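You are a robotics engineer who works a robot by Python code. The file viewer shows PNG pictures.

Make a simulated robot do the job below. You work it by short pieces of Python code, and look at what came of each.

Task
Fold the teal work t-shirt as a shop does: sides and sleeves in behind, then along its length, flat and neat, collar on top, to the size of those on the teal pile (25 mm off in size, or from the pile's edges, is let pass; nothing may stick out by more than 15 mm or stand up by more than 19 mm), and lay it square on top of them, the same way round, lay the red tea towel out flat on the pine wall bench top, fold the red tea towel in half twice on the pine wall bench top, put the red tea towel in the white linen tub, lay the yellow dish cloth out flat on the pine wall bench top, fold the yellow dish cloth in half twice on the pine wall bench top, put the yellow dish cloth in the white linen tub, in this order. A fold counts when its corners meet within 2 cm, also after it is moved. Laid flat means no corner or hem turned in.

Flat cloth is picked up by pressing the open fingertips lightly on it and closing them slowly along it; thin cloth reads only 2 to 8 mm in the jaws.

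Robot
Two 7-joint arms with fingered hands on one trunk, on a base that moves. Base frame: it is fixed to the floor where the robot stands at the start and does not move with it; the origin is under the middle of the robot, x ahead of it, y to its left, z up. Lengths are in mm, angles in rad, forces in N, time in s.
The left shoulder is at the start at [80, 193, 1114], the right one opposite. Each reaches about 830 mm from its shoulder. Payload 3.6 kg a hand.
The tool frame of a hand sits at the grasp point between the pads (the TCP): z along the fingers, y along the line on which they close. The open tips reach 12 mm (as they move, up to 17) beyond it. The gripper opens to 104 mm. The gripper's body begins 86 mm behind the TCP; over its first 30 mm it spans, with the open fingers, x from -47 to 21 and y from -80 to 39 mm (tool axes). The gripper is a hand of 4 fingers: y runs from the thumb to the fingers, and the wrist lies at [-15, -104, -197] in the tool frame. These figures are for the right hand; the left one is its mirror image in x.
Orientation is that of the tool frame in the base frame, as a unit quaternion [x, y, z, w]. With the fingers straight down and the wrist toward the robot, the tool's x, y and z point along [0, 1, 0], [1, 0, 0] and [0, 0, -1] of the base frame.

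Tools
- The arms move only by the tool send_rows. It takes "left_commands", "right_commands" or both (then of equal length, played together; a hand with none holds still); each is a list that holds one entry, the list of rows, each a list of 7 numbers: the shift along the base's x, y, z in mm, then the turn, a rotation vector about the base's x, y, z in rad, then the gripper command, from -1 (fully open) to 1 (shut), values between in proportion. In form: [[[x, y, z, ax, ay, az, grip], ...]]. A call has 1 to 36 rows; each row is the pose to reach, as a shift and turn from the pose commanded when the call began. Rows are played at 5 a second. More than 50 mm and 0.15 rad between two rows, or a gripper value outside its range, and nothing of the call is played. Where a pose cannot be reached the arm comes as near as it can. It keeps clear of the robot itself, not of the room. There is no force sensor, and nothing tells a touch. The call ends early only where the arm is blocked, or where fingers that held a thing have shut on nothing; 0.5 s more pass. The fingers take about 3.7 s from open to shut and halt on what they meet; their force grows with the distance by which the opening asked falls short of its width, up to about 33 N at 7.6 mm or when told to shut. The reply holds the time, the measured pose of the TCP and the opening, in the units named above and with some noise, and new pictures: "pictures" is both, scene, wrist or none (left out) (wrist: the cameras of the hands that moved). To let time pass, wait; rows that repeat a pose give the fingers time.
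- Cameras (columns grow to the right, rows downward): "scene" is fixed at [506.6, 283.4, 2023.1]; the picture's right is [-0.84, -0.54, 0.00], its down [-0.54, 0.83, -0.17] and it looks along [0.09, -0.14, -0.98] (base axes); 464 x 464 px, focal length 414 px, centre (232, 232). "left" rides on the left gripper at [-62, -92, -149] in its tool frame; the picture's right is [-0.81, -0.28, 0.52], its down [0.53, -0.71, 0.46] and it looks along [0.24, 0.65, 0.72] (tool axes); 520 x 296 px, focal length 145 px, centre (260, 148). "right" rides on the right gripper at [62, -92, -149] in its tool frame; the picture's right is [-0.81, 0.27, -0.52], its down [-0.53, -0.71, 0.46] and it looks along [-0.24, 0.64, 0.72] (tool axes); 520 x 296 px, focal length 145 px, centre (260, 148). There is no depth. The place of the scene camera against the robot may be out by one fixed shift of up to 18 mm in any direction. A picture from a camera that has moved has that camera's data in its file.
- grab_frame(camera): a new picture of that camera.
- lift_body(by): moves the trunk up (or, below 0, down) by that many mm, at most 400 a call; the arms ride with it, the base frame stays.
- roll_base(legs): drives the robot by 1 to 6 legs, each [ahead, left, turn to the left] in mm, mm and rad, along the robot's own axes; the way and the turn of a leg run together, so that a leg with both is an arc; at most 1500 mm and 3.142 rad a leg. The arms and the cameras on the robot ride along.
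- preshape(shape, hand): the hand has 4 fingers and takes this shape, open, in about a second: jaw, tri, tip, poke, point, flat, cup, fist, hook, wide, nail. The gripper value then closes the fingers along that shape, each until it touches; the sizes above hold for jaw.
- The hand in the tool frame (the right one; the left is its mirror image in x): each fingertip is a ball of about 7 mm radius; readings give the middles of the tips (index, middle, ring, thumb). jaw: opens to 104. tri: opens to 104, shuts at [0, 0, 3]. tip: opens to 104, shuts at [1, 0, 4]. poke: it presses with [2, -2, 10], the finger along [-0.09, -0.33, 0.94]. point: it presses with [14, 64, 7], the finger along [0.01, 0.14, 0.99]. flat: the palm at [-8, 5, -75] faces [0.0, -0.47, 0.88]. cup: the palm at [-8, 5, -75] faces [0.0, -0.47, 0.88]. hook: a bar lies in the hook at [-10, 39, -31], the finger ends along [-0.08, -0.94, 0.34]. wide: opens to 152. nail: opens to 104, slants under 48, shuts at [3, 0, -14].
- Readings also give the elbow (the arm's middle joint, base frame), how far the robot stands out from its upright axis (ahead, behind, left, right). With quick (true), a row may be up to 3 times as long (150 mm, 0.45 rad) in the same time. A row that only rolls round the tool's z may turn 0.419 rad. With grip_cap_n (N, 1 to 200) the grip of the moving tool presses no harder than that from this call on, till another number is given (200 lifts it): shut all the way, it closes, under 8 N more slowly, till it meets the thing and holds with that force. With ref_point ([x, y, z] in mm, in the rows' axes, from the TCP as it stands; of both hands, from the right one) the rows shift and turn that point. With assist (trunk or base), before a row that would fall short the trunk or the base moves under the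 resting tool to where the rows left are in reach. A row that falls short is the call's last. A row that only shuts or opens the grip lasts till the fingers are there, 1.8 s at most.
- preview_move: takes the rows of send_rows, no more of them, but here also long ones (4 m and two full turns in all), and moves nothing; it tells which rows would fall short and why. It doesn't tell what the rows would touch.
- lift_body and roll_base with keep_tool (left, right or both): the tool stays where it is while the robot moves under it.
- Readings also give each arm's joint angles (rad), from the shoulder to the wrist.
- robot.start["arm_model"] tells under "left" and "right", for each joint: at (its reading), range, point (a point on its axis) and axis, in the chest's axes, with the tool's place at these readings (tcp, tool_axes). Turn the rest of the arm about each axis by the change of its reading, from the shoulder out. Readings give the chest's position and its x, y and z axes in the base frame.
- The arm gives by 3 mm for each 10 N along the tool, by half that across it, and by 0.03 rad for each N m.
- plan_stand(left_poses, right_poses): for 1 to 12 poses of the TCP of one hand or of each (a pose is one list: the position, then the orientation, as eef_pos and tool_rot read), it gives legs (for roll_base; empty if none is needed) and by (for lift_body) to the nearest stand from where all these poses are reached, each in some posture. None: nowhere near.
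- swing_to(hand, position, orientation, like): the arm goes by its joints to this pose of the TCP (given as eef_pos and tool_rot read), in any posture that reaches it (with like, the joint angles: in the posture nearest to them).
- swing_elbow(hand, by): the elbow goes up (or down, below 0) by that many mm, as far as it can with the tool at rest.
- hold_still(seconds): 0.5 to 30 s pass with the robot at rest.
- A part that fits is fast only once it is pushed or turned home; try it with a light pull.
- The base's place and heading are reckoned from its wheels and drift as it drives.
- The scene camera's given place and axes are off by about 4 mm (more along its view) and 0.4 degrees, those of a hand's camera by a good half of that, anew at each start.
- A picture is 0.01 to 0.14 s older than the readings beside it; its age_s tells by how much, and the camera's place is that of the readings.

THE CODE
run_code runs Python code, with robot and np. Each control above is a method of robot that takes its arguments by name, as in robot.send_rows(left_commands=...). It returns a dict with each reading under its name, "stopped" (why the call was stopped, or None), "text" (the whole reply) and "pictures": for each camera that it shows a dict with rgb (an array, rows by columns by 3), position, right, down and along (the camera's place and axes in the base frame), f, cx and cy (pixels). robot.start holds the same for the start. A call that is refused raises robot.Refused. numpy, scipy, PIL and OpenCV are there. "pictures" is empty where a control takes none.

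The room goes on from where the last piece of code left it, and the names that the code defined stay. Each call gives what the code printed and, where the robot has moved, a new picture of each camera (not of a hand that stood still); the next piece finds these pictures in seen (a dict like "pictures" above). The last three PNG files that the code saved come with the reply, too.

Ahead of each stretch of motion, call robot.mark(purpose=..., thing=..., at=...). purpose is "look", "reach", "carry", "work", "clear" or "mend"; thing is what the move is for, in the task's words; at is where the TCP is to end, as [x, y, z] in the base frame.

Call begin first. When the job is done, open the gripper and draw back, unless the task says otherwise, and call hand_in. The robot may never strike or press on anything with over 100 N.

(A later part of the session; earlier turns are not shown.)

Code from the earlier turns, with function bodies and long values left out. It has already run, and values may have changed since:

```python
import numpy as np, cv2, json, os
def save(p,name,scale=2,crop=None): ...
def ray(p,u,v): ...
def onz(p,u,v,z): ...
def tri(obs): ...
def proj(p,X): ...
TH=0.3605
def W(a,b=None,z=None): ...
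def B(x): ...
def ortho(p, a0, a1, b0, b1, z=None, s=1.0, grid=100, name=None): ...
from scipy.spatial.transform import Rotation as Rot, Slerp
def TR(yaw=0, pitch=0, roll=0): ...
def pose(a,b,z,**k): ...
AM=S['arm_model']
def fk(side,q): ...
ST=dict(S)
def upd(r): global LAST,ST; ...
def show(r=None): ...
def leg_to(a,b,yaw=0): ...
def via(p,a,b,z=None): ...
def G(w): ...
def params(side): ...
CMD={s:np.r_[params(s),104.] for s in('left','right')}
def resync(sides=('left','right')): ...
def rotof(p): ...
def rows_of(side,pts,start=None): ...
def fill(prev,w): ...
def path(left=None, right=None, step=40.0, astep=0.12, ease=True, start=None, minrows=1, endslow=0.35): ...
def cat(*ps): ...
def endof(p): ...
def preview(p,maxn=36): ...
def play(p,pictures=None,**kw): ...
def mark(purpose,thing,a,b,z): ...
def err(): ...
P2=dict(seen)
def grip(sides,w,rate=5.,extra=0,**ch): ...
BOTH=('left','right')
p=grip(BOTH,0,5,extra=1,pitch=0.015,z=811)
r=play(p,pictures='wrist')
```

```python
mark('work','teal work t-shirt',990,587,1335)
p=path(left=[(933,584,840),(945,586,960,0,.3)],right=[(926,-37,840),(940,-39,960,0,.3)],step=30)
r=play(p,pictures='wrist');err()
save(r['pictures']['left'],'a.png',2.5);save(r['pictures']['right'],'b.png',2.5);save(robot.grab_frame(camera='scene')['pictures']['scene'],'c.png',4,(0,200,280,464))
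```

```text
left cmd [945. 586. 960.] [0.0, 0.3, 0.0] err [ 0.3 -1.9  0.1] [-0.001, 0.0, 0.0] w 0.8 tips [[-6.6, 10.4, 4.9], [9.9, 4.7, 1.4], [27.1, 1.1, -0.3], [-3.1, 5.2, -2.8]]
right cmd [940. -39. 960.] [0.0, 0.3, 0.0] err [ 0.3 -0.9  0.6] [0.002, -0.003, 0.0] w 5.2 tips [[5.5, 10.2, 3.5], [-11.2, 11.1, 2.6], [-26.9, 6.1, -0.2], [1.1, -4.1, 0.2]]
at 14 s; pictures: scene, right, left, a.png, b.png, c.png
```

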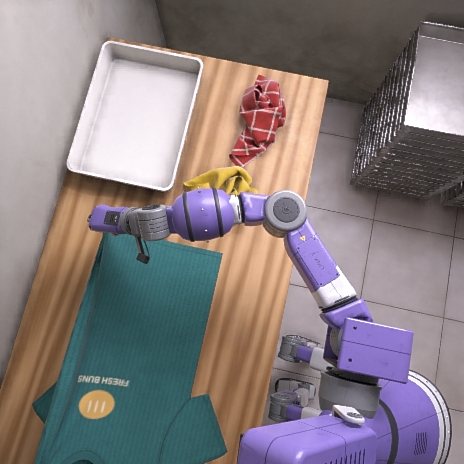

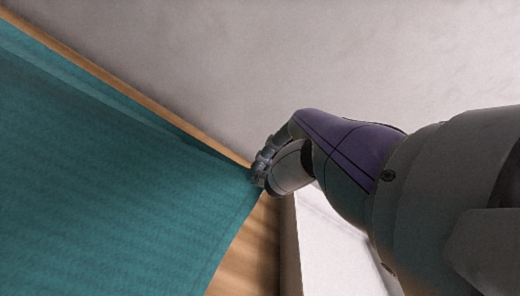

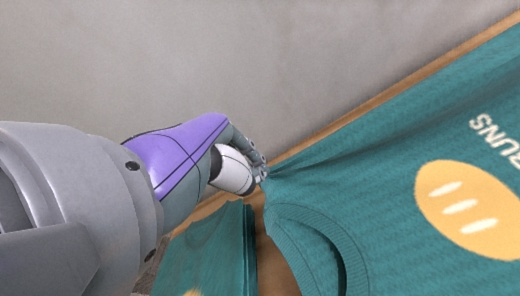

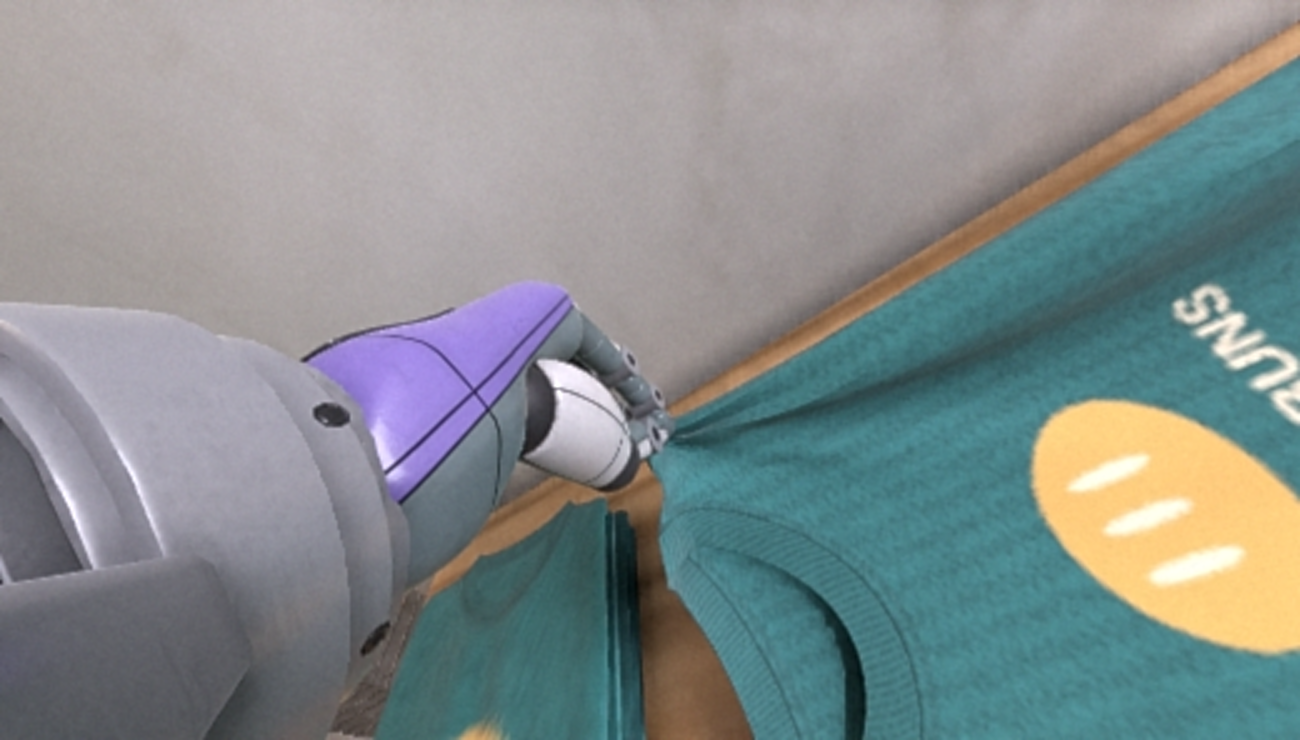

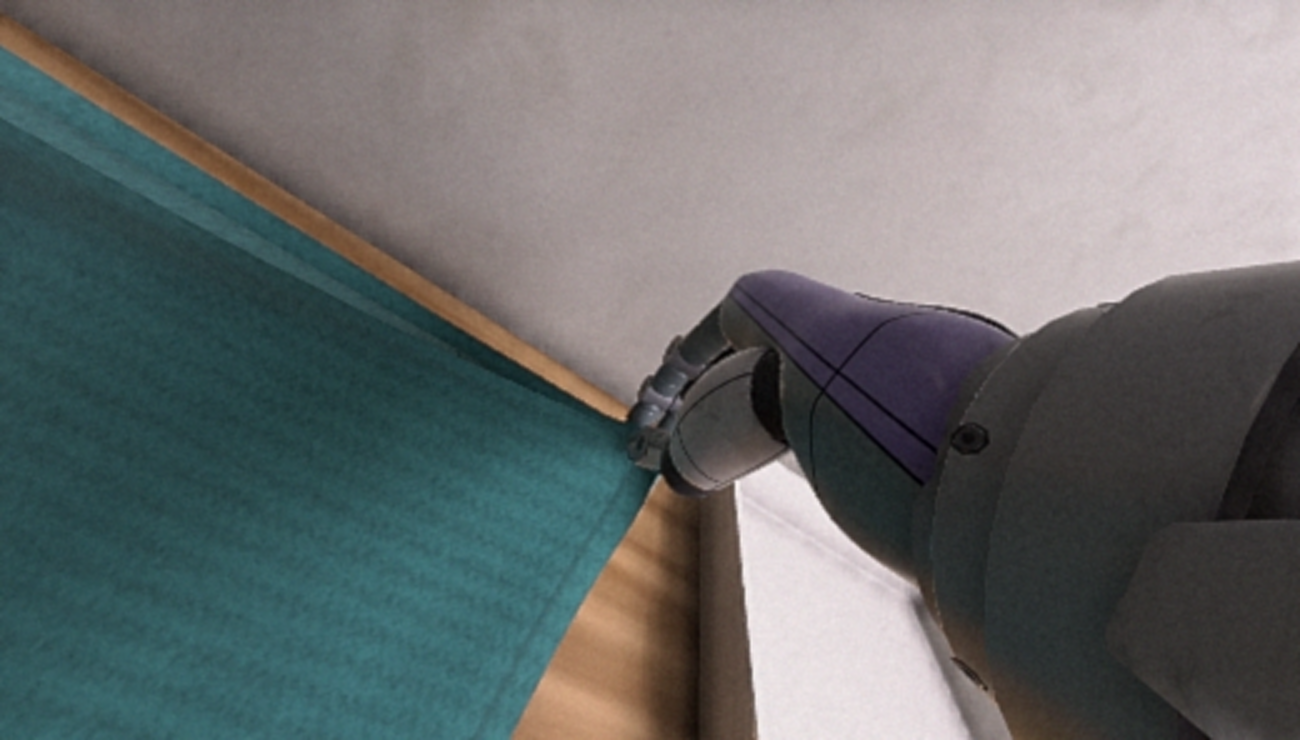

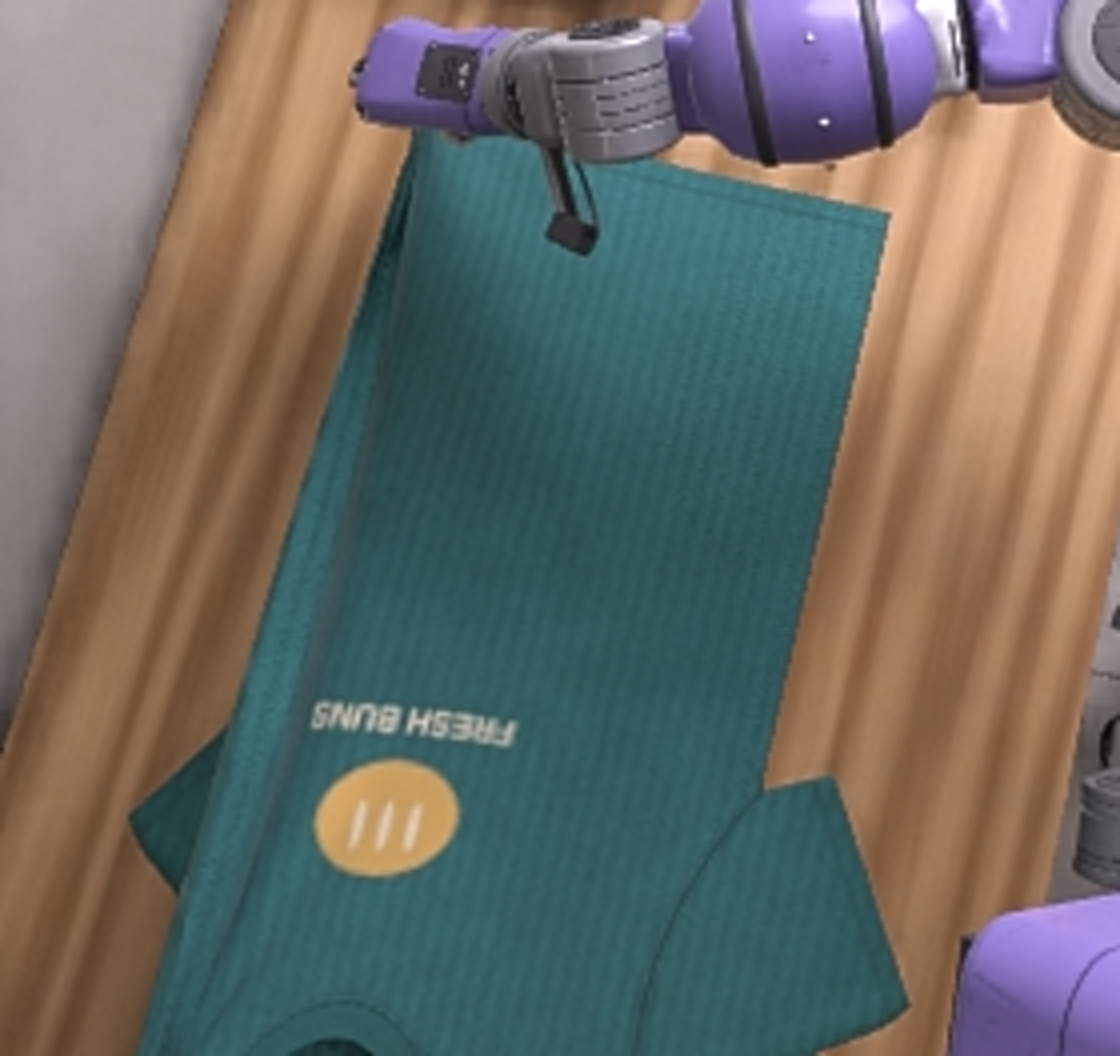

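```python
def avg(cam,n=4):
    ps=[robot.grab_frame(camera=cam)['pictures'][cam] for _ in range(n)]
    p=dict(ps[-1]);p['rgb']=np.mean([q['rgb'].astype(float) for q in ps],0).round().astype(np.uint8);return p
def gam(p,g=0.7):
    q=dict(p);q['rgb']=(255*(p['rgb']/255.)**g).astype(np.uint8);return q
L3=avg('left');R3=avg('right')
save(gam(L3),'a.png',10,(220,130,320,230));save(gam(R3,.55),'b.png',10,(200,130,300,230))
ortho(L3,650,1150,650,1080,z=828,s=2,grid=50,name='c.png')
r=robot.grab_frame(camera='scene');print(r['text'])
```

```text
taken
at 14 s; pictures: a.png, b.png, c.png
```

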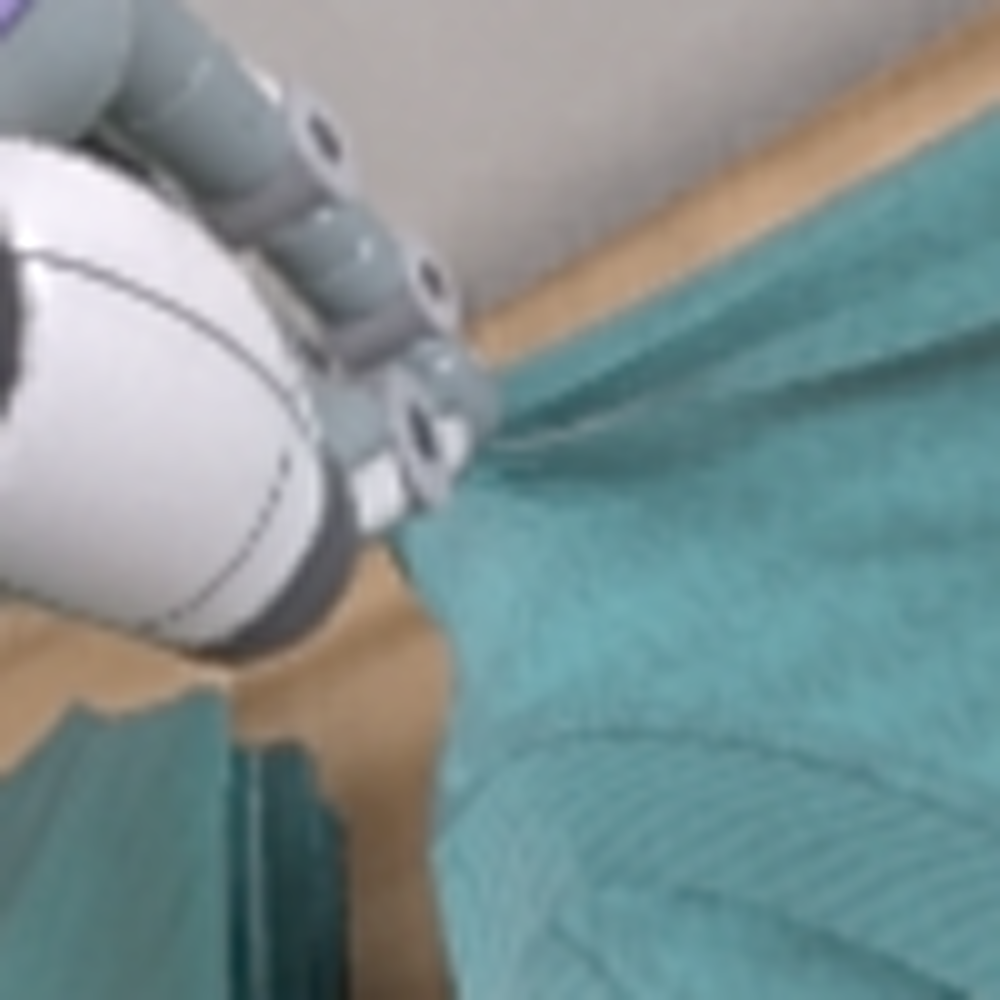

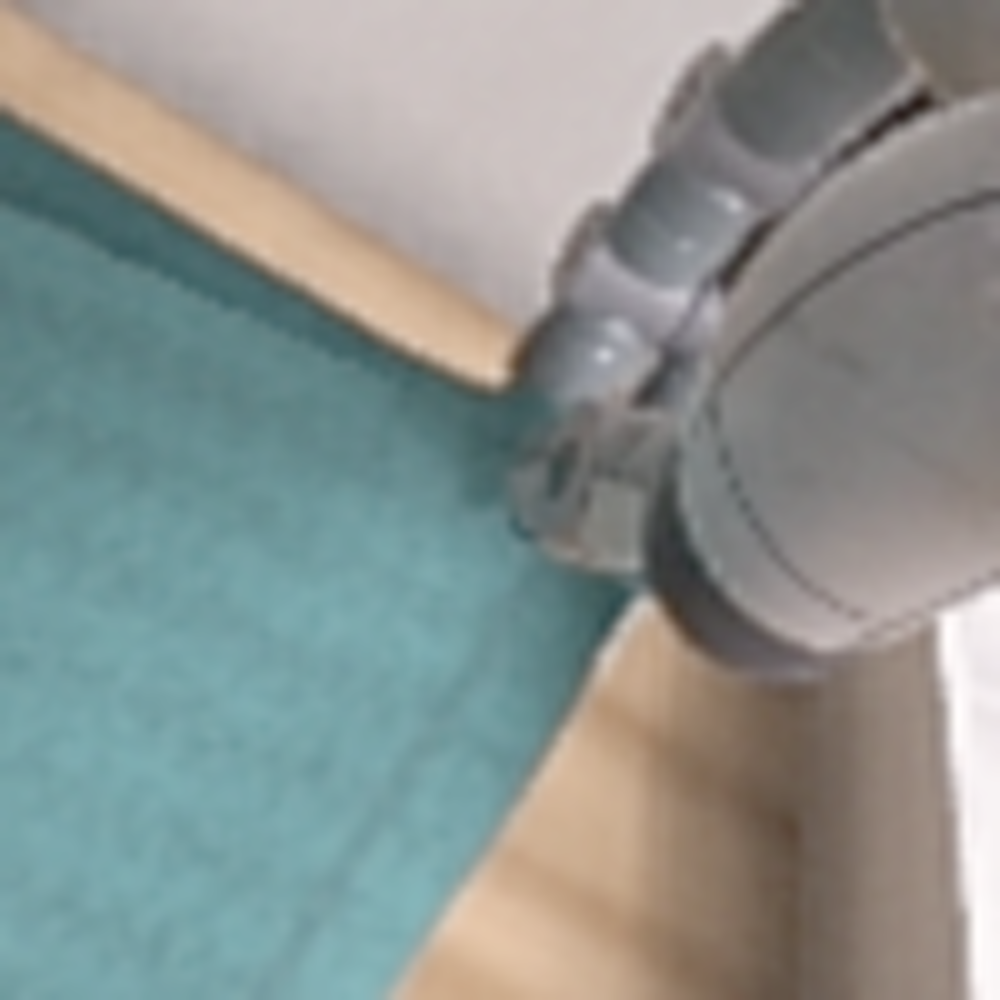

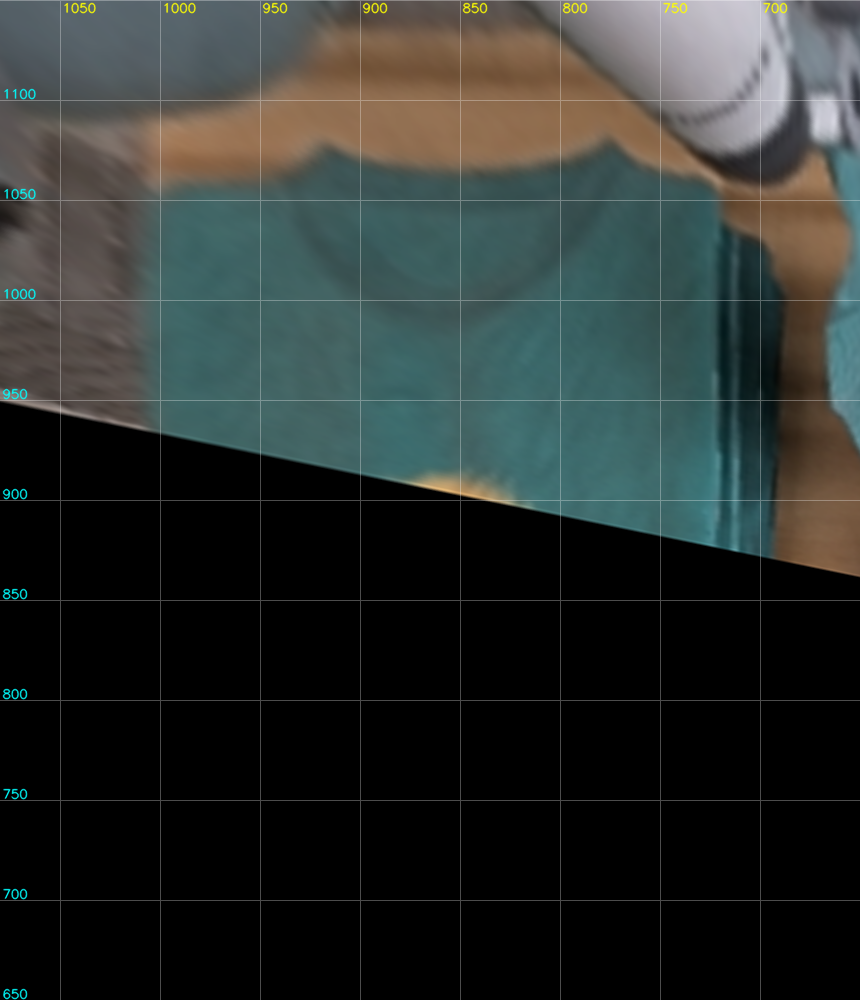

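```python
r=upd(robot.lift_body(by=120));show()
print(r['chest axes'])
for s in BOTH: CMD[s][2]+=120
err()
```

```text
left abz [ 945.6  584.1 1078. ] w 0.5 y [0.95, -0.0, 0.3] z [0.3, -0.01, -0.95] q [-0.76, 2.51, 0.69, 1.23, 1.34, -0.35, 0.98] elb [ 521.3  662.7 1333. ]
right abz [ 940.6  -39.9 1077.8] w 3.6 y [0.96, 0.0, 0.3] z [0.3, 0.0, -0.96] q [1.76, 0.85, -1.27, 1.17, -2.07, 0.78, -2.74] elb [ 498.6 -108.9 1209. ]
base ab [221.6 301.7] head 0.001 chest [ 256.3  300.3 1246.8] travel [-467.0, 69.0] t 15.7 stopped None
[[0.8735, 0.3299, -0.3579], [-0.3533, 0.9355, 0.0001], [0.3349, 0.1264, 0.9338]]
left cmd [ 945.  586. 1080.] [0.0, 0.3, 0.0] err [ 0.6 -1.9 -2. ] [-0.003, 0.004, -0.004] w 0.5 tips [[-6.6, 10.4, 4.9], [11.2, 4.1, 1.9], [27.1, 1.1, -0.3], [-1.9, 4.2, -1.7]]
right cmd [ 940.  -39. 1080.] [0.0, 0.3, 0.0] err [ 0.6 -0.9 -2.2] [0.001, 0.001, 0.003] w 3.6 tips [[5.9, 11.7, 4.9], [-10.0, 9.9, 3.8], [-26.2, 3.7, 0.8], [1.3, -2.8, 0.2]]
at 16 s; pictures: scene, right, left
```

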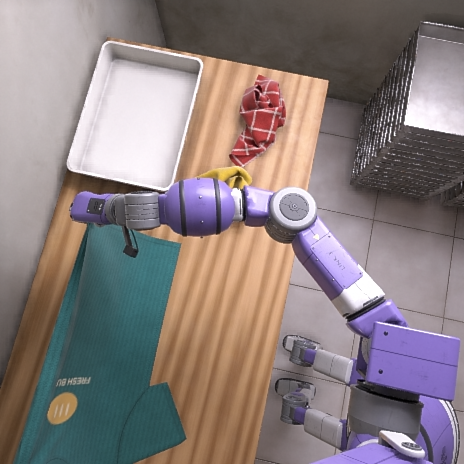

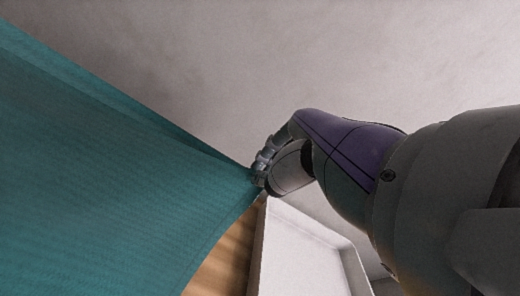

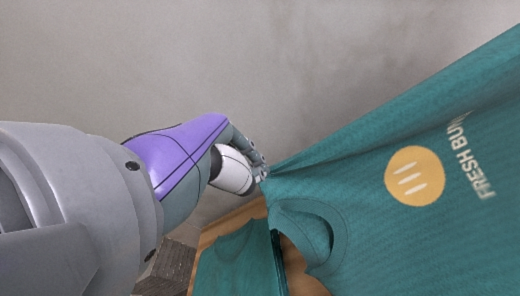

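```python
up=path(left=[(975,587,1220,0,.55),(1005,588,1345,0,.85)],right=[(971,-40,1220,0,.55),(1001,-41,1345,0,.85)],step=35)
way=[(988,1300,.85),(820,1150,.75),(650,980,.6),(540,865,.55),(490,824,.55)]
dn=path(left=[(a+2,588,z,0,pt) for a,z,pt in way],right=[(a-2,-41,z,0,pt) for a,z,pt in way],step=32,start=endof(up))
r=preview(cat(up,dn))
if 'every row' in r['text']:
    r=play(up,pictures='wrist');err()
    save(r['pictures']['left'],'a.png',2.5);save(r['pictures']['right'],'b.png',2.5)
```

```text
35 rows: left hand would fall short: row 32, 33, 34, 35 (row 32: joint 1 at its end (1 is at the shoulder); short by 14.0 mm and 0.0 rad; another posture of the arm reaches the last pose; with assist the robot looks for a place from which the rows are in reach)
left fingertips at the last pose, as now bent (base frame): [[266.0, 721.0, 825.0], [253.0, 736.0, 825.0], [246.0, 749.0, 825.0], [257.0, 722.0, 828.0]]
right fingertips at the last pose, as now bent (base frame): [[481.0, 143.0, 827.0], [485.0, 128.0, 826.0], [484.0, 109.0, 826.0], [469.0, 133.0, 821.0]]
at 17 s; pictures: scene
```

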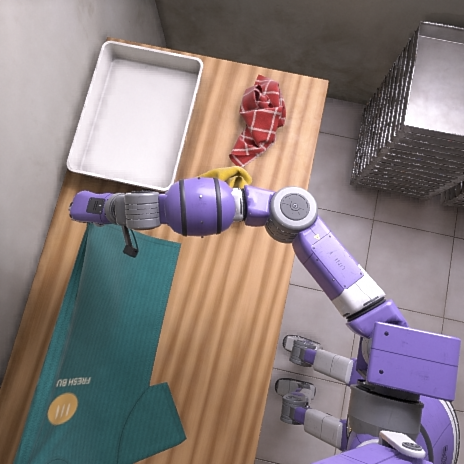

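```python
def short(r): return ' | '.join(l[:230] for l in r['text'].split('\n') if 'fingertips' not in l)
def pv(p,**k):
    n=len(next(iter(p.values())));idx=np.unique(np.linspace(0,n-1,min(n,36)).round().astype(int))
    r=robot.preview_move(**{s+'_commands':[rows_of(s,v[idx])] for s,v in p.items()},**k)
    return f'{n} rows: '+short(r)
for pts in [(.85,.75,.6,.55,.55),(.85,.6,.3,.2,.2),(.85,.9,.9,.8,.75),(.85,.5,.2,0,0),(.85,.7,.5,.4,.35)]:
    way=[(a,z,pt) for (a,z),pt in zip([(988,1300),(820,1150),(650,980),(540,865),(490,824)],pts)]
    dn=path(left=[(a+2,588,z,0,pt) for a,z,pt in way],right=[(a-2,-41,z,0,pt) for a,z,pt in way],step=32,start=endof(up))
    print(pts,pv(cat(up,dn)))
```

```text
(0.85, 0.75, 0.6, 0.55, 0.55) 35 rows: left hand would fall short: row 32, 33, 34, 35 (row 32: joint 1 at its end (1 is at the shoulder); short by 14.0 mm and 0.0 rad; another posture of the arm reaches the last pose; with assist the robot looks for a place from which 
(0.85, 0.6, 0.3, 0.2, 0.2) 35 rows: right hand would fall short: row 30, 31, 32, 33, 34, 35 (row 30: joint 3, 5 at its end (1 is at the shoulder); short by 11.0 mm and 0.0 rad; another posture of the arm reaches the last pose; with assist the robot looks for a place
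(0.85, 0.9, 0.9, 0.8, 0.75) 35 rows: left hand would fall short: row 30, 31, 32, 33, 34, 35 (row 30: joint 1 at its end (1 is at the shoulder); short by 28.0 mm and 0.017 rad; another posture of the arm reaches the last pose; with assist the robot looks for a place f
(0.85, 0.5, 0.2, 0, 0) 35 rows: right hand would fall short: row 33, 34, 35 (row 33: joint 3, 5 at its end (1 is at the shoulder); short by 12.0 mm and 0.0 rad; another posture of the arm reaches the last pose; with assist the robot looks for a place from which 
(0.85, 0.7, 0.5, 0.4, 0.35) 35 rows: left hand would fall short: row 34, 35 (row 34: joint 1 at its end (1 is at the shoulder); short by 23.0 mm and 0.017 rad; another posture of the arm reaches the last pose; with assist the robot looks for a place from which the ro
at 17 s; pictures: scene
```

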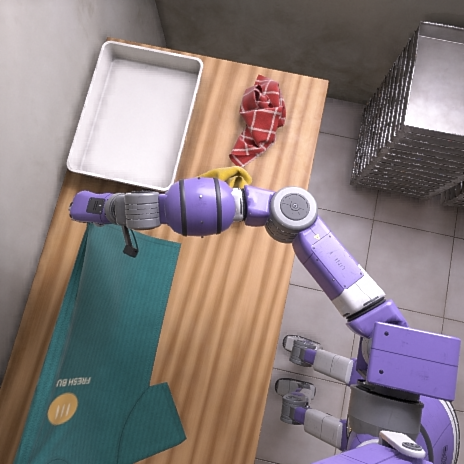

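```python
from scipy.optimize import least_squares
def fkj(side,q):
    m=AM[side];Rr=np.eye(3);t=np.zeros(3);P=[];A=[]
    for i in range(7):
        ax=AX[side][i];p=PT[side][i];th=q[i]-m['at'][i]
        K=KK[side][i];r=np.eye(3)+np.sin(th)*K+(1-np.cos(th))*K@K
        P.append(Rr@p+t);A.append(Rr@ax)
        t=t+Rr@(p-r@p);Rr=Rr@r
    x=Rr@np.array(m['tcp'])+t;P=np.array(P);A=np.array(A)
    return x,Rr@TA[side],P,np.vstack([np.cross(A,x-P).T/300,A.T])
AX={s:[np.array(a)/np.linalg.norm(a) for a in AM[s]['axis']] for s in BOTH}
PT={s:np.array(AM[s]['point']) for s in BOTH}
KK={s:[np.array([[0,-a[2],a[1]],[a[2],0,-a[0]],[-a[1],a[0],0]]) for a in AX[s]] for s in BOTH}
TA={s:Rot.from_matrix(np.array(AM[s]['tool_axes']).T).as_matrix() for s in BOTH}
LO=np.array(AM['left']['range'])[:,0];HI=np.array(AM['left']['range'])[:,1]
def chest_now(): return np.array(ST['chest position']),np.array(ST['chest axes']).T
def chest_at(a,b,yaw=0,z=1125):
    k=(z-1125)/121.8;x=64.5-30*k;pit=0.555-0.189*k
    Rz=Rot.from_euler('z',TH+yaw)
    return W(a,b,z)+Rz.apply([x,0,0]),(Rz*Rot.from_euler('y',pit)).as_matrix()
def ik(side,p,q0,ch=None,it=60,cen=0.0):
    c,C=ch or chest_now();x=C.T@(W(p[:3])-c);Rt=C.T@rotof(p).as_matrix();q=np.array(q0,float)
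    for i in range(it):
        xx,RR,P,J=fkj(side,q);e=np.r_[(x-xx)/300,Rot.from_matrix(Rt@RR.T).as_rotvec()]
        Ji=J.T@np.linalg.inv(J@J.T+1e-4*np.eye(6));dq=Ji@e
        if cen and i<it-8:
            u=(q-(LO+HI)/2)/((HI-LO)/2);u[3]=0;dq+=(np.eye(7)-Ji@J)@(-cen*u**3)
        elif np.abs(e).max()<1e-4:break
        q=np.clip(q+dq*min(1,.4/np.abs(dq).max()),LO,HI)
    return q,float(np.linalg.norm(e)*300),B(C@P[3]+c)
def sols(side,p,ch=None,n=24):
    rng=np.random.default_rng(0);out=[]
    for i in range(n):
        q,e,el=ik(side,p,LO+(HI-LO)*rng.uniform(.15,.85,7),ch,it=70,cen=.4)
        if e<1 and not any(np.abs(q-o[0]).max()<.4 for o in out): out.append((q,np.minimum(q-LO,HI-q).min(),el))
    for q,m,el in sorted(out,key=lambda o:-o[1]): print('  ',side,np.round(q,2).tolist(),'margin %.2f'%m,'elbow',el)
    return out
for s in BOTH:
    c,C=chest_now();x,RR,P,J=fkj(s,ST[s+'_joint angles']);print(B(C@x+c),params(s)[:3])
for s,b in(('left',588),('right',-41)):
    for p in [(945,b,1080,0,.3,0),(1005,b,1345,0,.85,0),(650,b,980,0,.6,0),(490,b,824,0,.55,0)]:
        print(p);sols(s,np.array(p))
```

```text
[ 945.6  584.1 1078.4] [ 945.6  584.1 1078. ]
[ 940.9  -39.1 1078.4] [ 940.6  -39.9 1077.8]
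(945, 588, 1080, 0, 0.3, 0)
   left [1.54, 0.69, -0.84, 1.23, 0.77, -1.0, 0.4] margin 1.01 elbow [ 517.4  674.3 1159.7]
   left [1.39, 0.51, -0.41, 1.23, 0.55, -1.15, 0.19] margin 0.86 elbow [ 525.8  634.6 1116.7]
   left [1.95, 0.8, -1.61, 1.23, -2.09, 0.72, -2.46] margin 0.54 elbow [ 513.   696.5 1242.8]
   left [-0.81, 2.46, 0.83, 1.23, 1.3, -0.43, 0.9] margin 0.11 elbow [ 518.2  673.8 1318.7]
   left [2.13, -0.34, 1.93, 1.23, 2.21, 0.85, 1.87] margin 0.06 elbow [ 574.   413.7 1288.9]
(1005, 588, 1345, 0, 0.85, 0)
   left [1.76, 0.44, -0.4, 1.06, 0.49, -0.84, 0.13] margin 0.84 elbow [ 562.5  614.8 1215.5]
   left [2.23, 0.71, -1.57, 1.06, -2.29, 0.5, -2.36] margin 0.57 elbow [ 519.5  673.7 1314.7]
   left [2.34, -0.29, 1.8, 1.06, 2.53, 0.76, 1.81] margin 0.11 elbow [ 559.2  430.4 1355.5]
   left [-0.64, 2.5, 1.0, 1.06, 0.89, -0.32, 1.17] margin 0.07 elbow [ 505.7  661.  1368.6]
(650, 588, 980, 0, 0.6, 0)
   left [-0.09, 0.54, 0.27, 2.44, 0.29, -0.78, 0.36] margin 0.07 elbow [184.4 659.5 990.1]
   left [0.42, 1.57, -0.78, 2.44, 2.64, 0.94, -1.26] margin 0.07 elbow [ 296.5  804.9 1220.7]
   left [0.46, 1.57, -0.81, 2.45, -0.5, -0.94, 1.88] margin 0.07 elbow [ 296.6  804.9 1220.6]
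   left [0.25, -0.2, 0.6, 2.45, -2.54, 1.19, 2.56] margin 0.07 elbow [262.6 447.9 929.8]
(490, 588, 824, 0, 0.55, 0)
   left [-0.72, 0.66, 0.04, 2.21, 1.71, 0.38, -1.16] margin 0.30 elbow [  71.5  684.8 1098.3]
   left [-0.13, 1.35, -0.94, 2.21, 1.87, 1.15, -0.92] margin 0.30 elbow [ 246.1  791.9 1150.6]
   left [-0.65, 0.28, 0.24, 2.21, 0.94, -0.04, -0.58] margin 0.30 elbow [  36.   586.2 1059.7]
   left [-0.66, 0.32, 0.22, 2.21, -0.42, -0.03, 0.81] margin 0.30 elbow [  37.4  597.2 1063.8]
   left [-0.08, 1.36, -0.99, 2.21, -1.26, -1.16, 2.23] margin 0.30 elbow [ 249.8  792.4 1151.1]
   left [-0.58, 0.06, 0.37, 2.21, -1.71, 0.28, 1.98] margin 0.30 elbow [  38.1  521.8 1036.4]
   left [2.87, 1.82, 2.37, 2.21, -1.28, -1.1, 2.21] margin 0.10 elbow [ 233.   789.8 1148.9]
(945, -41, 1080, 0, 0.3, 0)
   right [1.55, 0.74, -0.8, 1.14, 0.88, -0.95, 0.24] margin 1.06 elbow [ 508.2  -88.1 1165.5]
   right [1.37, 0.47, -0.18, 1.14, 0.52, -1.16, -0.05] margin 0.84 elbow [ 527.1  -28.5 1112.5]
   right [1.93, 0.85, -1.57, 1.14, -1.94, 0.67, -2.68] margin 0.32 elbow [ 502.1 -108.3 1238.7]
   right [-0.83, 2.39, 0.83, 1.14, 1.55, -0.38, 0.58] margin 0.18 elbow [ 508.3  -89.9 1308.9]
   right [-0.78, 2.43, 0.69, 1.14, -1.49, 0.31, -2.57] margin 0.13 elbow [ 511.2  -80.9 1322.6]
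(1005, -41, 1345, 0, 0.85, 0)
   right [1.77, 0.44, -0.22, 0.95, 0.56, -0.83, -0.11] margin 0.84 elbow [ 561.3  -18.4 1220.3]
   right [2.25, 0.75, -1.61, 0.95, -2.02, 0.4, -2.62] margin 0.38 elbow [ 511.2  -83.7 1315.8]
   right [2.37, -0.14, 1.87, 0.95, 2.48, 0.78, 1.75] margin 0.26 elbow [ 562.9  122.9 1362.7]
   right [-0.62, 2.46, 0.92, 0.95, 1.27, -0.19, 0.8] margin 0.10 elbow [ 500.3  -70.  1365.8]
   right [1.76, 0.35, -0.03, 0.95, -2.69, 0.88, 2.91] margin 0.09 elbow [ 569.3    2.5 1216. ]
(650, -41, 980, 0, 0.6, 0)
   right [0.28, -0.05, 0.73, 2.34, -2.39, 1.2, 2.56] margin 0.17 elbow [269.7 104.1 926.3]
   right [0.21, 1.8, -0.67, 2.34, 2.44, 0.86, -0.87] margin 0.17 elbow [ 305.9 -200.5 1287.4]
   right [0.78, 1.72, -1.17, 2.35, -0.64, -0.78, 2.12] margin 0.17 elbow [ 278.5 -204.9 1261. ]
   right [-0.11, 0.52, 0.46, 2.35, 0.59, -0.72, 0.11] margin 0.17 elbow [177.3 -59.5 993.2]
   right [-0.78, 1.3, 0.57, 2.35, 2.74, 0.61, -1.47] margin 0.12 elbow [ 222.2 -196.9 1188.5]
   right [-0.26, 0.78, 0.4, 2.35, -2.8, 0.59, -2.59] margin 0.06 elbow [ 171.9 -119.5 1050.1]
(490, -41, 824, 0, 0.55, 0)
   right [-0.06, 1.48, -1.05, 2.12, 1.83, 1.17, -0.69] margin 0.39 elbow [ 267.1 -201.  1186.1]
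   right [-0.68, 0.41, 0.34, 2.12, -0.43, 0.06, 0.96] margin 0.39 elbow [  44.8  -26.7 1075.1]
   right [-0.71, 0.48, 0.31, 2.12, 0.72, 0.07, -0.16] margin 0.39 elbow [  48.8  -43.9 1084.7]
   right [-0.06, 1.48, -1.04, 2.12, -1.31, -1.17, 2.45] margin 0.39 elbow [ 267.  -201.  1186.2]
   right [-0.52, 0.08, 0.54, 2.12, 1.6, -0.43, -1.26] margin 0.39 elbow [  51.    68.2 1024.1]
   right [2.83, 1.68, 2.37, 2.12, -1.32, -1.14, 2.44] margin 0.14 elbow [ 258.2 -200.5 1185.3]
   right [-0.7, 0.45, 0.32, 2.12, -2.79, -0.06, -2.95] margin 0.06 elbow [  47.1  -37.5 1081.1]
at 17 s; pictures: none, as the robot has not moved
```

```python
AZ=[(988,1300),(820,1150),(650,980),(540,865),(490,822)]
def laypath(pl,pr,start=None,AZ=AZ):
    return path(left=[(a+2,588,z,0,pt) for (a,z),pt in zip(AZ,pl)],right=[(a-2,-41,z,0,pt) for (a,z),pt in zip(AZ,pr)],step=32,start=start)
t=pv(cat(up,laypath((.85,.6,.33,.24,.24),(.85,.7,.5,.4,.35),endof(up))));print(t)
if 'every row' in t:
    r=play(up,pictures='wrist');err();show()
    save(r['pictures']['left'],'a.png',2.5);save(r['pictures']['right'],'b.png',2.5)
```

```text
35 rows: left hand would fall short: row 35 (row 35: joint 1 at its end (1 is at the shoulder); short by 5.0 mm and 0.0 rad; another posture of the arm reaches the last pose; with assist the robot looks for a place from which the rows are
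at 17 s; pictures: scene
```

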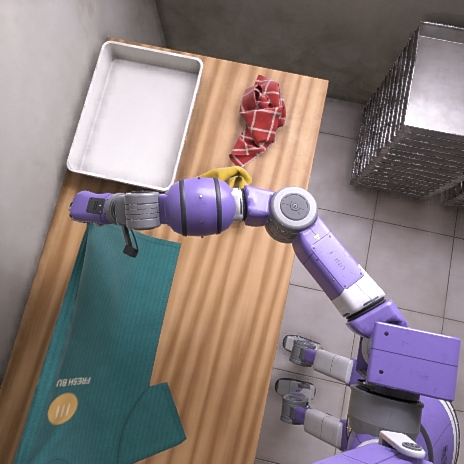

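```python
PL=(.85,.6,.3,.18,.18);PR=(.85,.7,.5,.4,.35)
t=pv(cat(up,laypath(PL,PR,endof(up))));print(t)
if 'every row' in t:
    r=play(up,pictures='wrist');err();show()
    save(r['pictures']['left'],'a.png',2.5);save(r['pictures']['right'],'b.png',2.5)
```

```text
35 rows: every row is in reach
left cmd [1005.  588. 1345.] [0.0, 0.85, 0.0] err [ 0.3 -1.9 -0.1] [-0.0, -0.0, 0.001] w 0.5 tips [[-6.6, 10.4, 4.9], [11.2, 4.1, 1.9], [27.1, 1.1, -0.3], [-1.9, 6.0, -2.0]]
right cmd [1001.  -41. 1345.] [0.0, 0.85, 0.0] err [ 0.3 -0.7  0.3] [0.0, 0.002, 0.0] w 3.4 tips [[7.0, 11.3, 4.7], [-9.0, 11.4, 3.7], [-26.2, 3.7, 0.8], [1.3, -2.8, 0.2]]
left abz [1005.3  586.1 1344.9] w 0.5 y [0.66, -0.0, 0.75] z [0.75, 0.0, -0.66] q [-0.65, 2.5, 1.02, 1.06, 0.89, -0.33, 1.16] elb [ 506.6  660.8 1366. ]
right abz [1001.3  -41.7 1345.3] w 3.4 y [0.66, 0.0, 0.75] z [0.75, 0.0, -0.66] q [2.04, 0.74, -1.14, 0.97, -2.19, 0.56, -2.8] elb [ 521.9  -81.3 1277. ]
base ab [221.6 301.7] head 0.001 chest [ 256.   300.4 1246.8] travel [-467.0, 69.0] t 19.8 stopped None
at 20 s; pictures: scene, right, left, a.png, b.png
```

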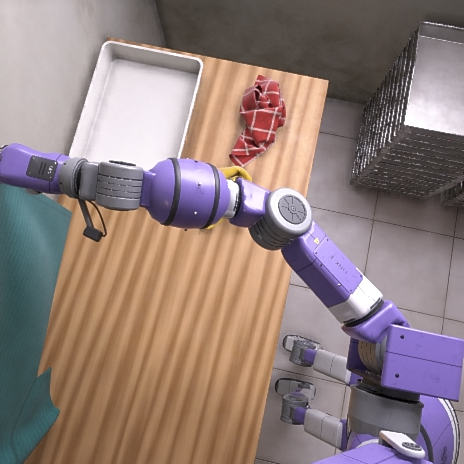

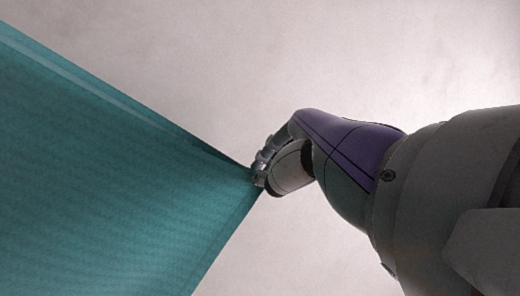

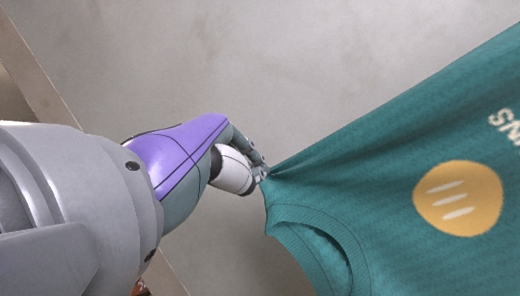

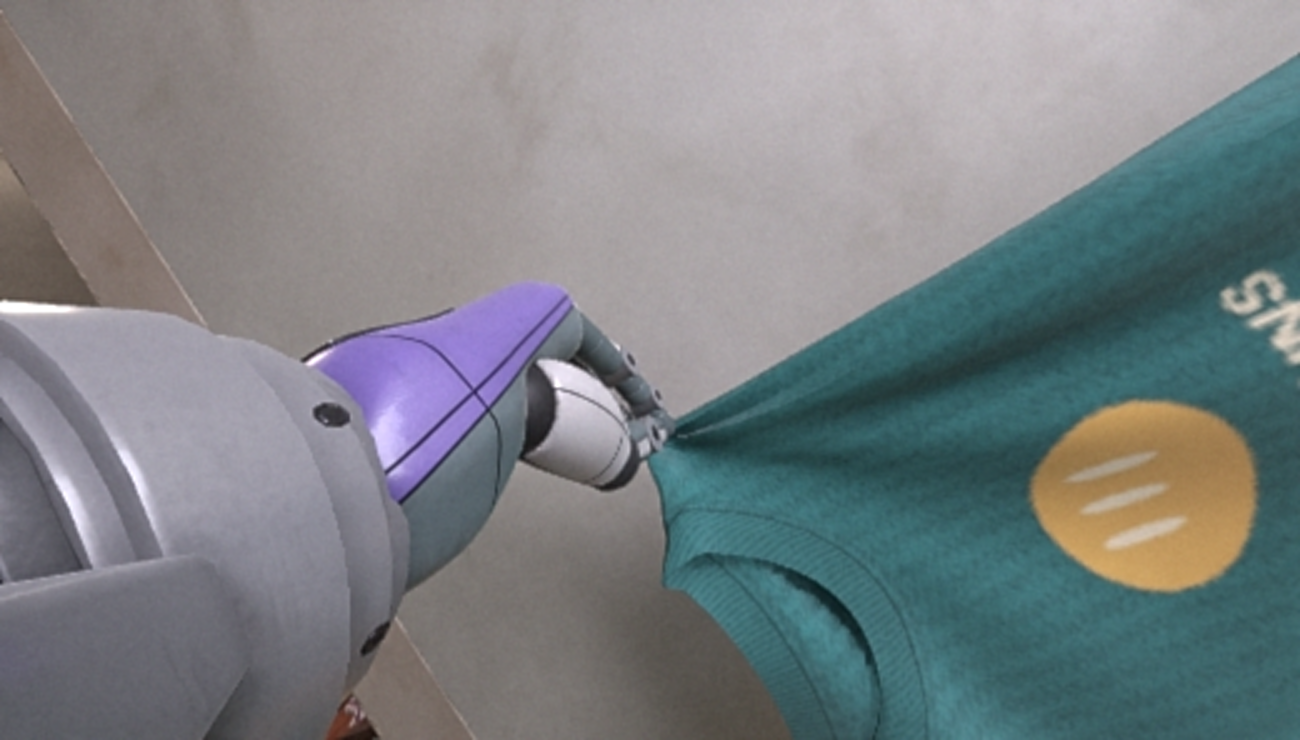

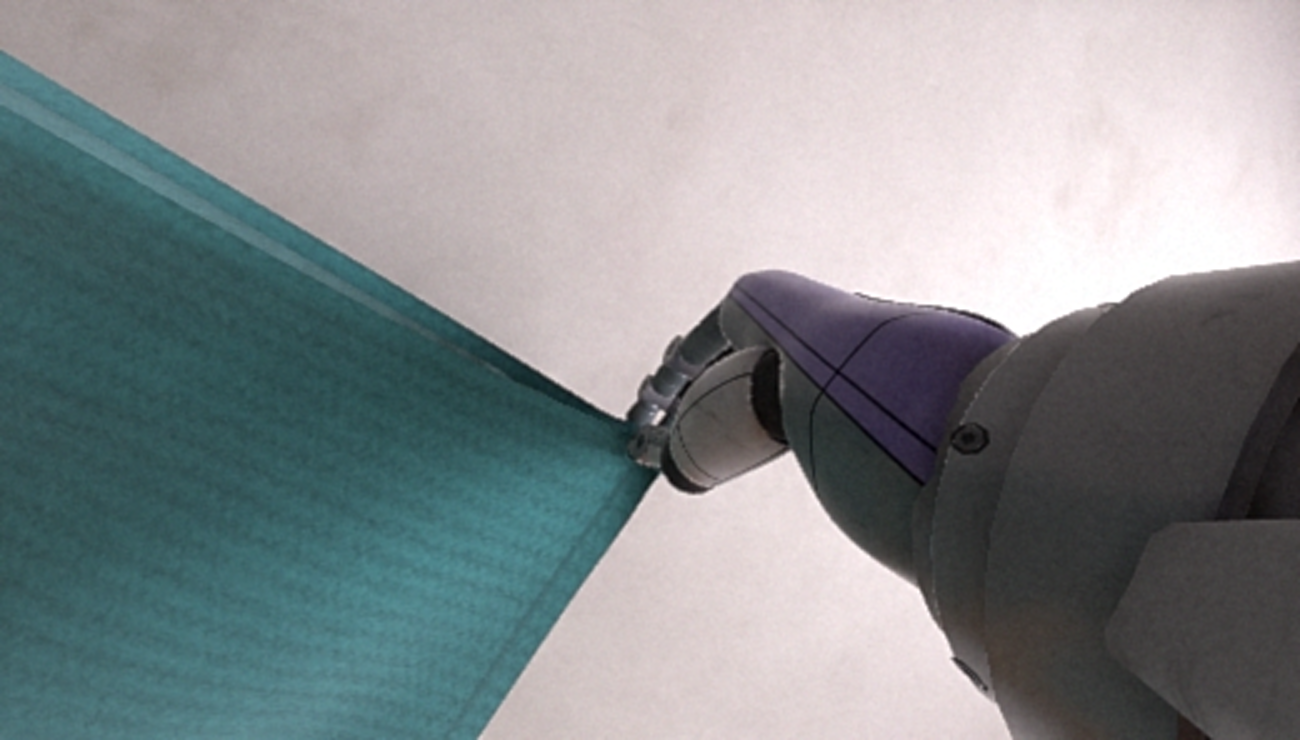

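```python
s4=avg('scene');save(s4,'a.png',5,(0,280,160,464))
def onb(p,u,v,b):
    o,d=ray(p,u,v);o=B(o);d=B(d);return o+d*(b-o[1])/d[1]
def ona(p,u,v,a):
    o,d=ray(p,u,v);o=B(o);d=B(d);return o+d*(a-o[0])/d[0]
for u,v in[(60,411),(51,367),(37,377)]: print(B(onz(s4,u,v,802)),ona(s4,u,v,1000),onb(s4,u,v,470),onb(s4,u,v,345))
```

```text
[979.3 472.7 802. ] [1000.   492.4  739.8] [976.5 470.  810.5] [ 845.4  345.  1205.6]
[1037.5  365.1  802. ] [1000.   342.6  900.8] [1212.   470.   342.4] [1004.1  345.   890. ]
[1068.3  399.5  802. ] [1000.   356.3  970.7] [1179.6  470.   527.1] [ 982.2  345.  1014.6]
at 22 s; pictures: a.png
```

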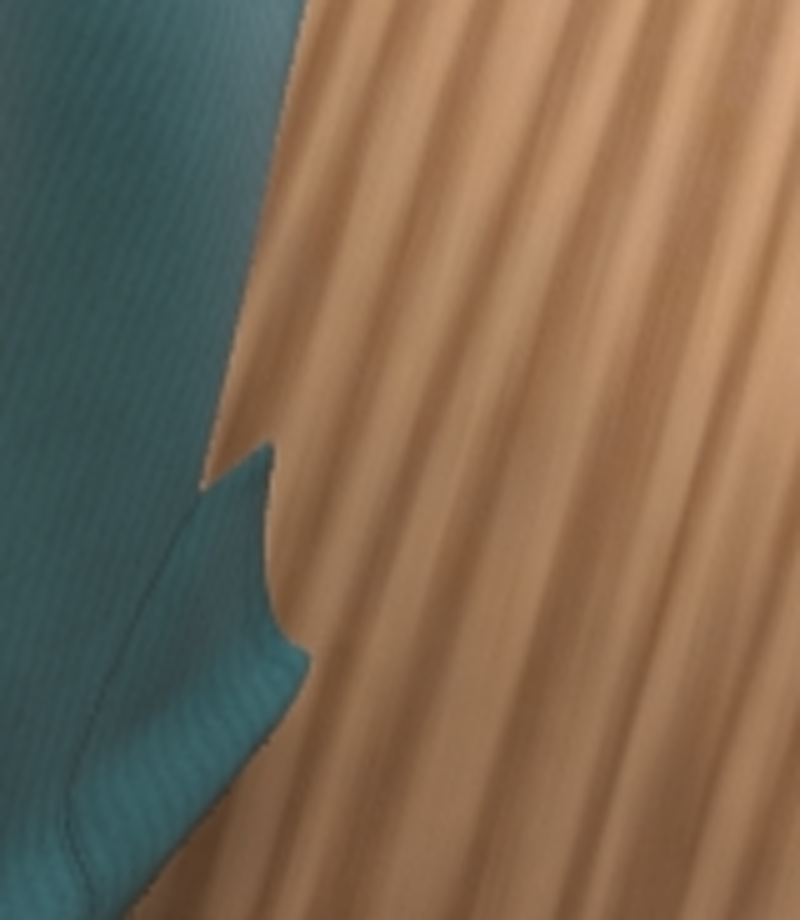

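```python
L4=avg('left');R4=avg('right')
for u,v in[(680,425),(900,295),(1100,178),(1300,57),(1142,497),(663,583)]: print('L',ona(L4,u/2.5,v/2.5,1005))
for u,v in[(622,420),(400,283),(200,165),(0,50),(480,738)]: print('R',ona(R4,u/2.5,v/2.5,1003))
```

```text
L [1005.   570.8 1343.5]
L [1005.   459.8 1343. ]
L [1005.   384.6 1342.2]
L [1005.   325.1 1342.8]
L [1005.   428.2 1224.8]
L [1005.   626.3 1276. ]
R [1003.   -27.3 1346.2]
R [1003.    86.7 1347.7]
R [1003.   162.3 1347. ]
R [1003.   221.2 1345.5]
R [1003.   -56.5 1167.7]
at 22 s; pictures: none, as the robot has not moved
```

```python
A1=[(1040,1328,1.0),(1048,1303,1.0),(1000,1290,.9),(940,1258,.78)]
p1=path(left=[(a+2,588,z,0,pt) for a,z,pt in A1],right=[(a-2,-41,z,0,pt) for a,z,pt in A1],step=18)
AZ2=[(820,1150),(650,975),(540,862),(490,822)]
t=pv(cat(p1,laypath(PL[1:],PR[1:],endof(p1),AZ2)));print(t)
if 'every row' in t:
    mark('work','teal work t-shirt',490,588,822)
    r=play(p1);err()
    s=avg('scene');save(s,'a.png',5,(0,200,200,464))
```

```text
35 rows: every row is in reach
left cmd [ 942.  588. 1258.] [0.0, 0.78, 0.0] err [ 0.2 -0.7  0.4] [-0.011, 0.002, 0.007] w 0.5 tips [[-6.6, 10.4, 4.9], [12.0, 2.9, 2.0], [27.1, 1.1, -0.3], [-1.9, 6.0, -2.0]]
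right cmd [ 938.  -41. 1258.] [0.0, 0.78, 0.0] err [ 0.  -1.1 -0.2] [0.005, 0.003, -0.002] w 3.4 tips [[7.0, 11.3, 4.7], [-9.0, 11.4, 3.7], [-26.2, 3.7, 0.8], [1.3, -2.8, 0.2]]
at 26 s; pictures: scene, right, left, a.png
```

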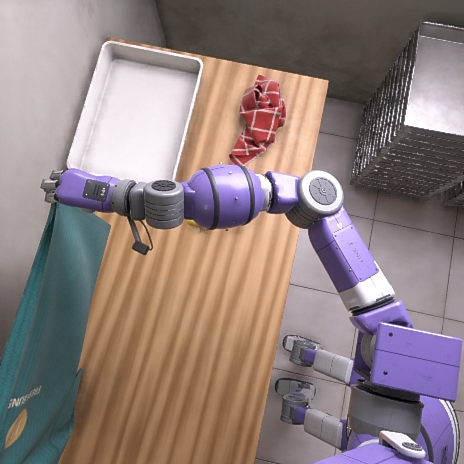

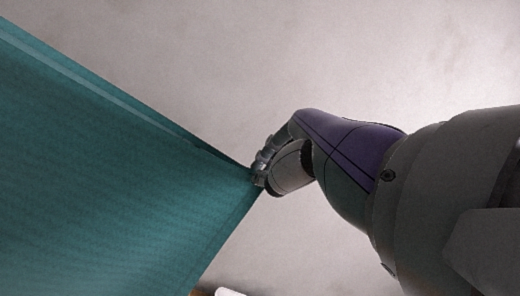

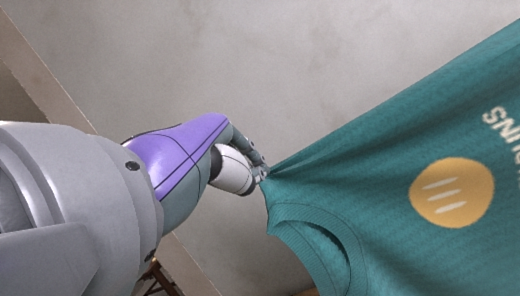

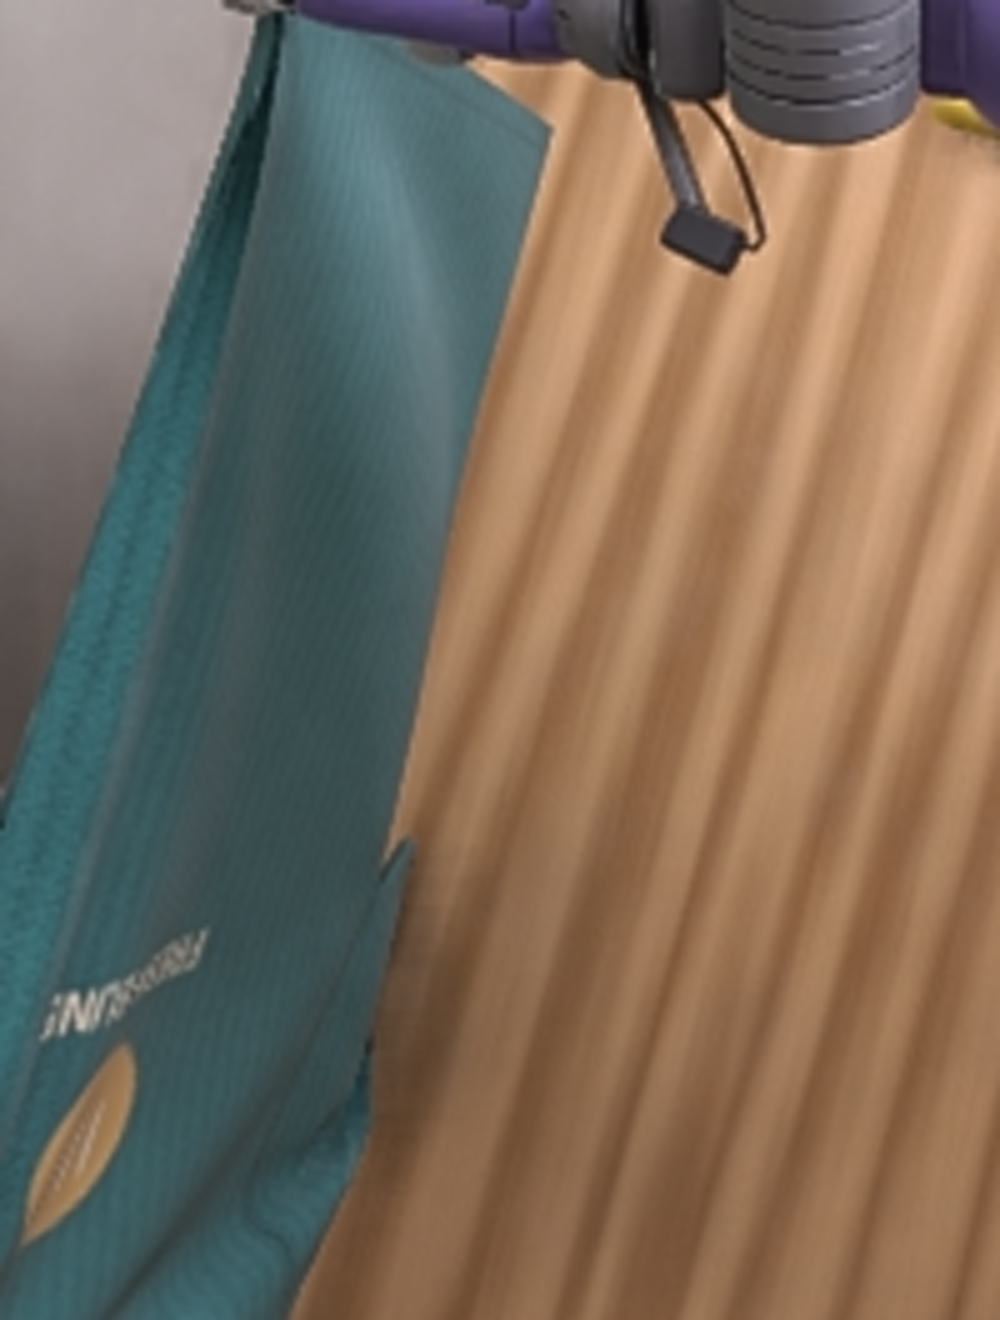

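```python
p=laypath(PL[1:],PR[1:],None,AZ2)
t=pv(p);print(t)
if 'every row' in t:
    r=play(p,pictures='wrist');err();show()
    s=avg('scene');ortho(s,350,1200,-200,750,s=1.2,name='a.png')
    save(r['pictures']['left'],'b.png',2.5);save(r['pictures']['right'],'c.png',2.5)
```

```text
22 rows: every row is in reach
left cmd [492. 588. 822.] [0.0, 0.18, 0.0] err [ 0.1 -0.9  1.1] [-0.003, 0.006, -0.008] w 0.0 tips [[-7.7, 9.1, 5.2], [12.0, 1.3, 0.9], [26.4, 0.6, 0.2], [-1.9, 6.0, -2.0]]
right cmd [488. -41. 822.] [0.0, 0.35, 0.0] err [-0.3 -0.6 -0.1] [0.001, 0.002, -0.004] w 3.4 tips [[5.7, 12.4, 4.1], [-9.8, 10.1, 4.1], [-26.2, 3.7, 0.8], [1.3, -2.8, 0.2]]
left abz [492.1 587.1 823.1] w 0.0 y [0.98, -0.0, 0.18] z [0.18, -0.01, -0.98] q [-1.13, 1.85, 0.11, 2.38, -0.69, -1.14, 2.24] elb [ 365.8  791.9 1217. ]
right abz [487.7 -41.6 821.9] w 3.4 y [0.94, 0.0, 0.34] z [0.34, -0.0, -0.94] q [-0.71, 0.55, 0.35, 2.23, -2.88, 0.24, -2.76] elb [  58.3  -63.7 1091. ]
base ab [221.6 301.7] head 0.001 chest [ 256.1  300.3 1246.6] travel [-467.0, 69.0] t 32.1 stopped None
at 32 s; pictures: scene, right, left, a.png, b.png, c.png
```

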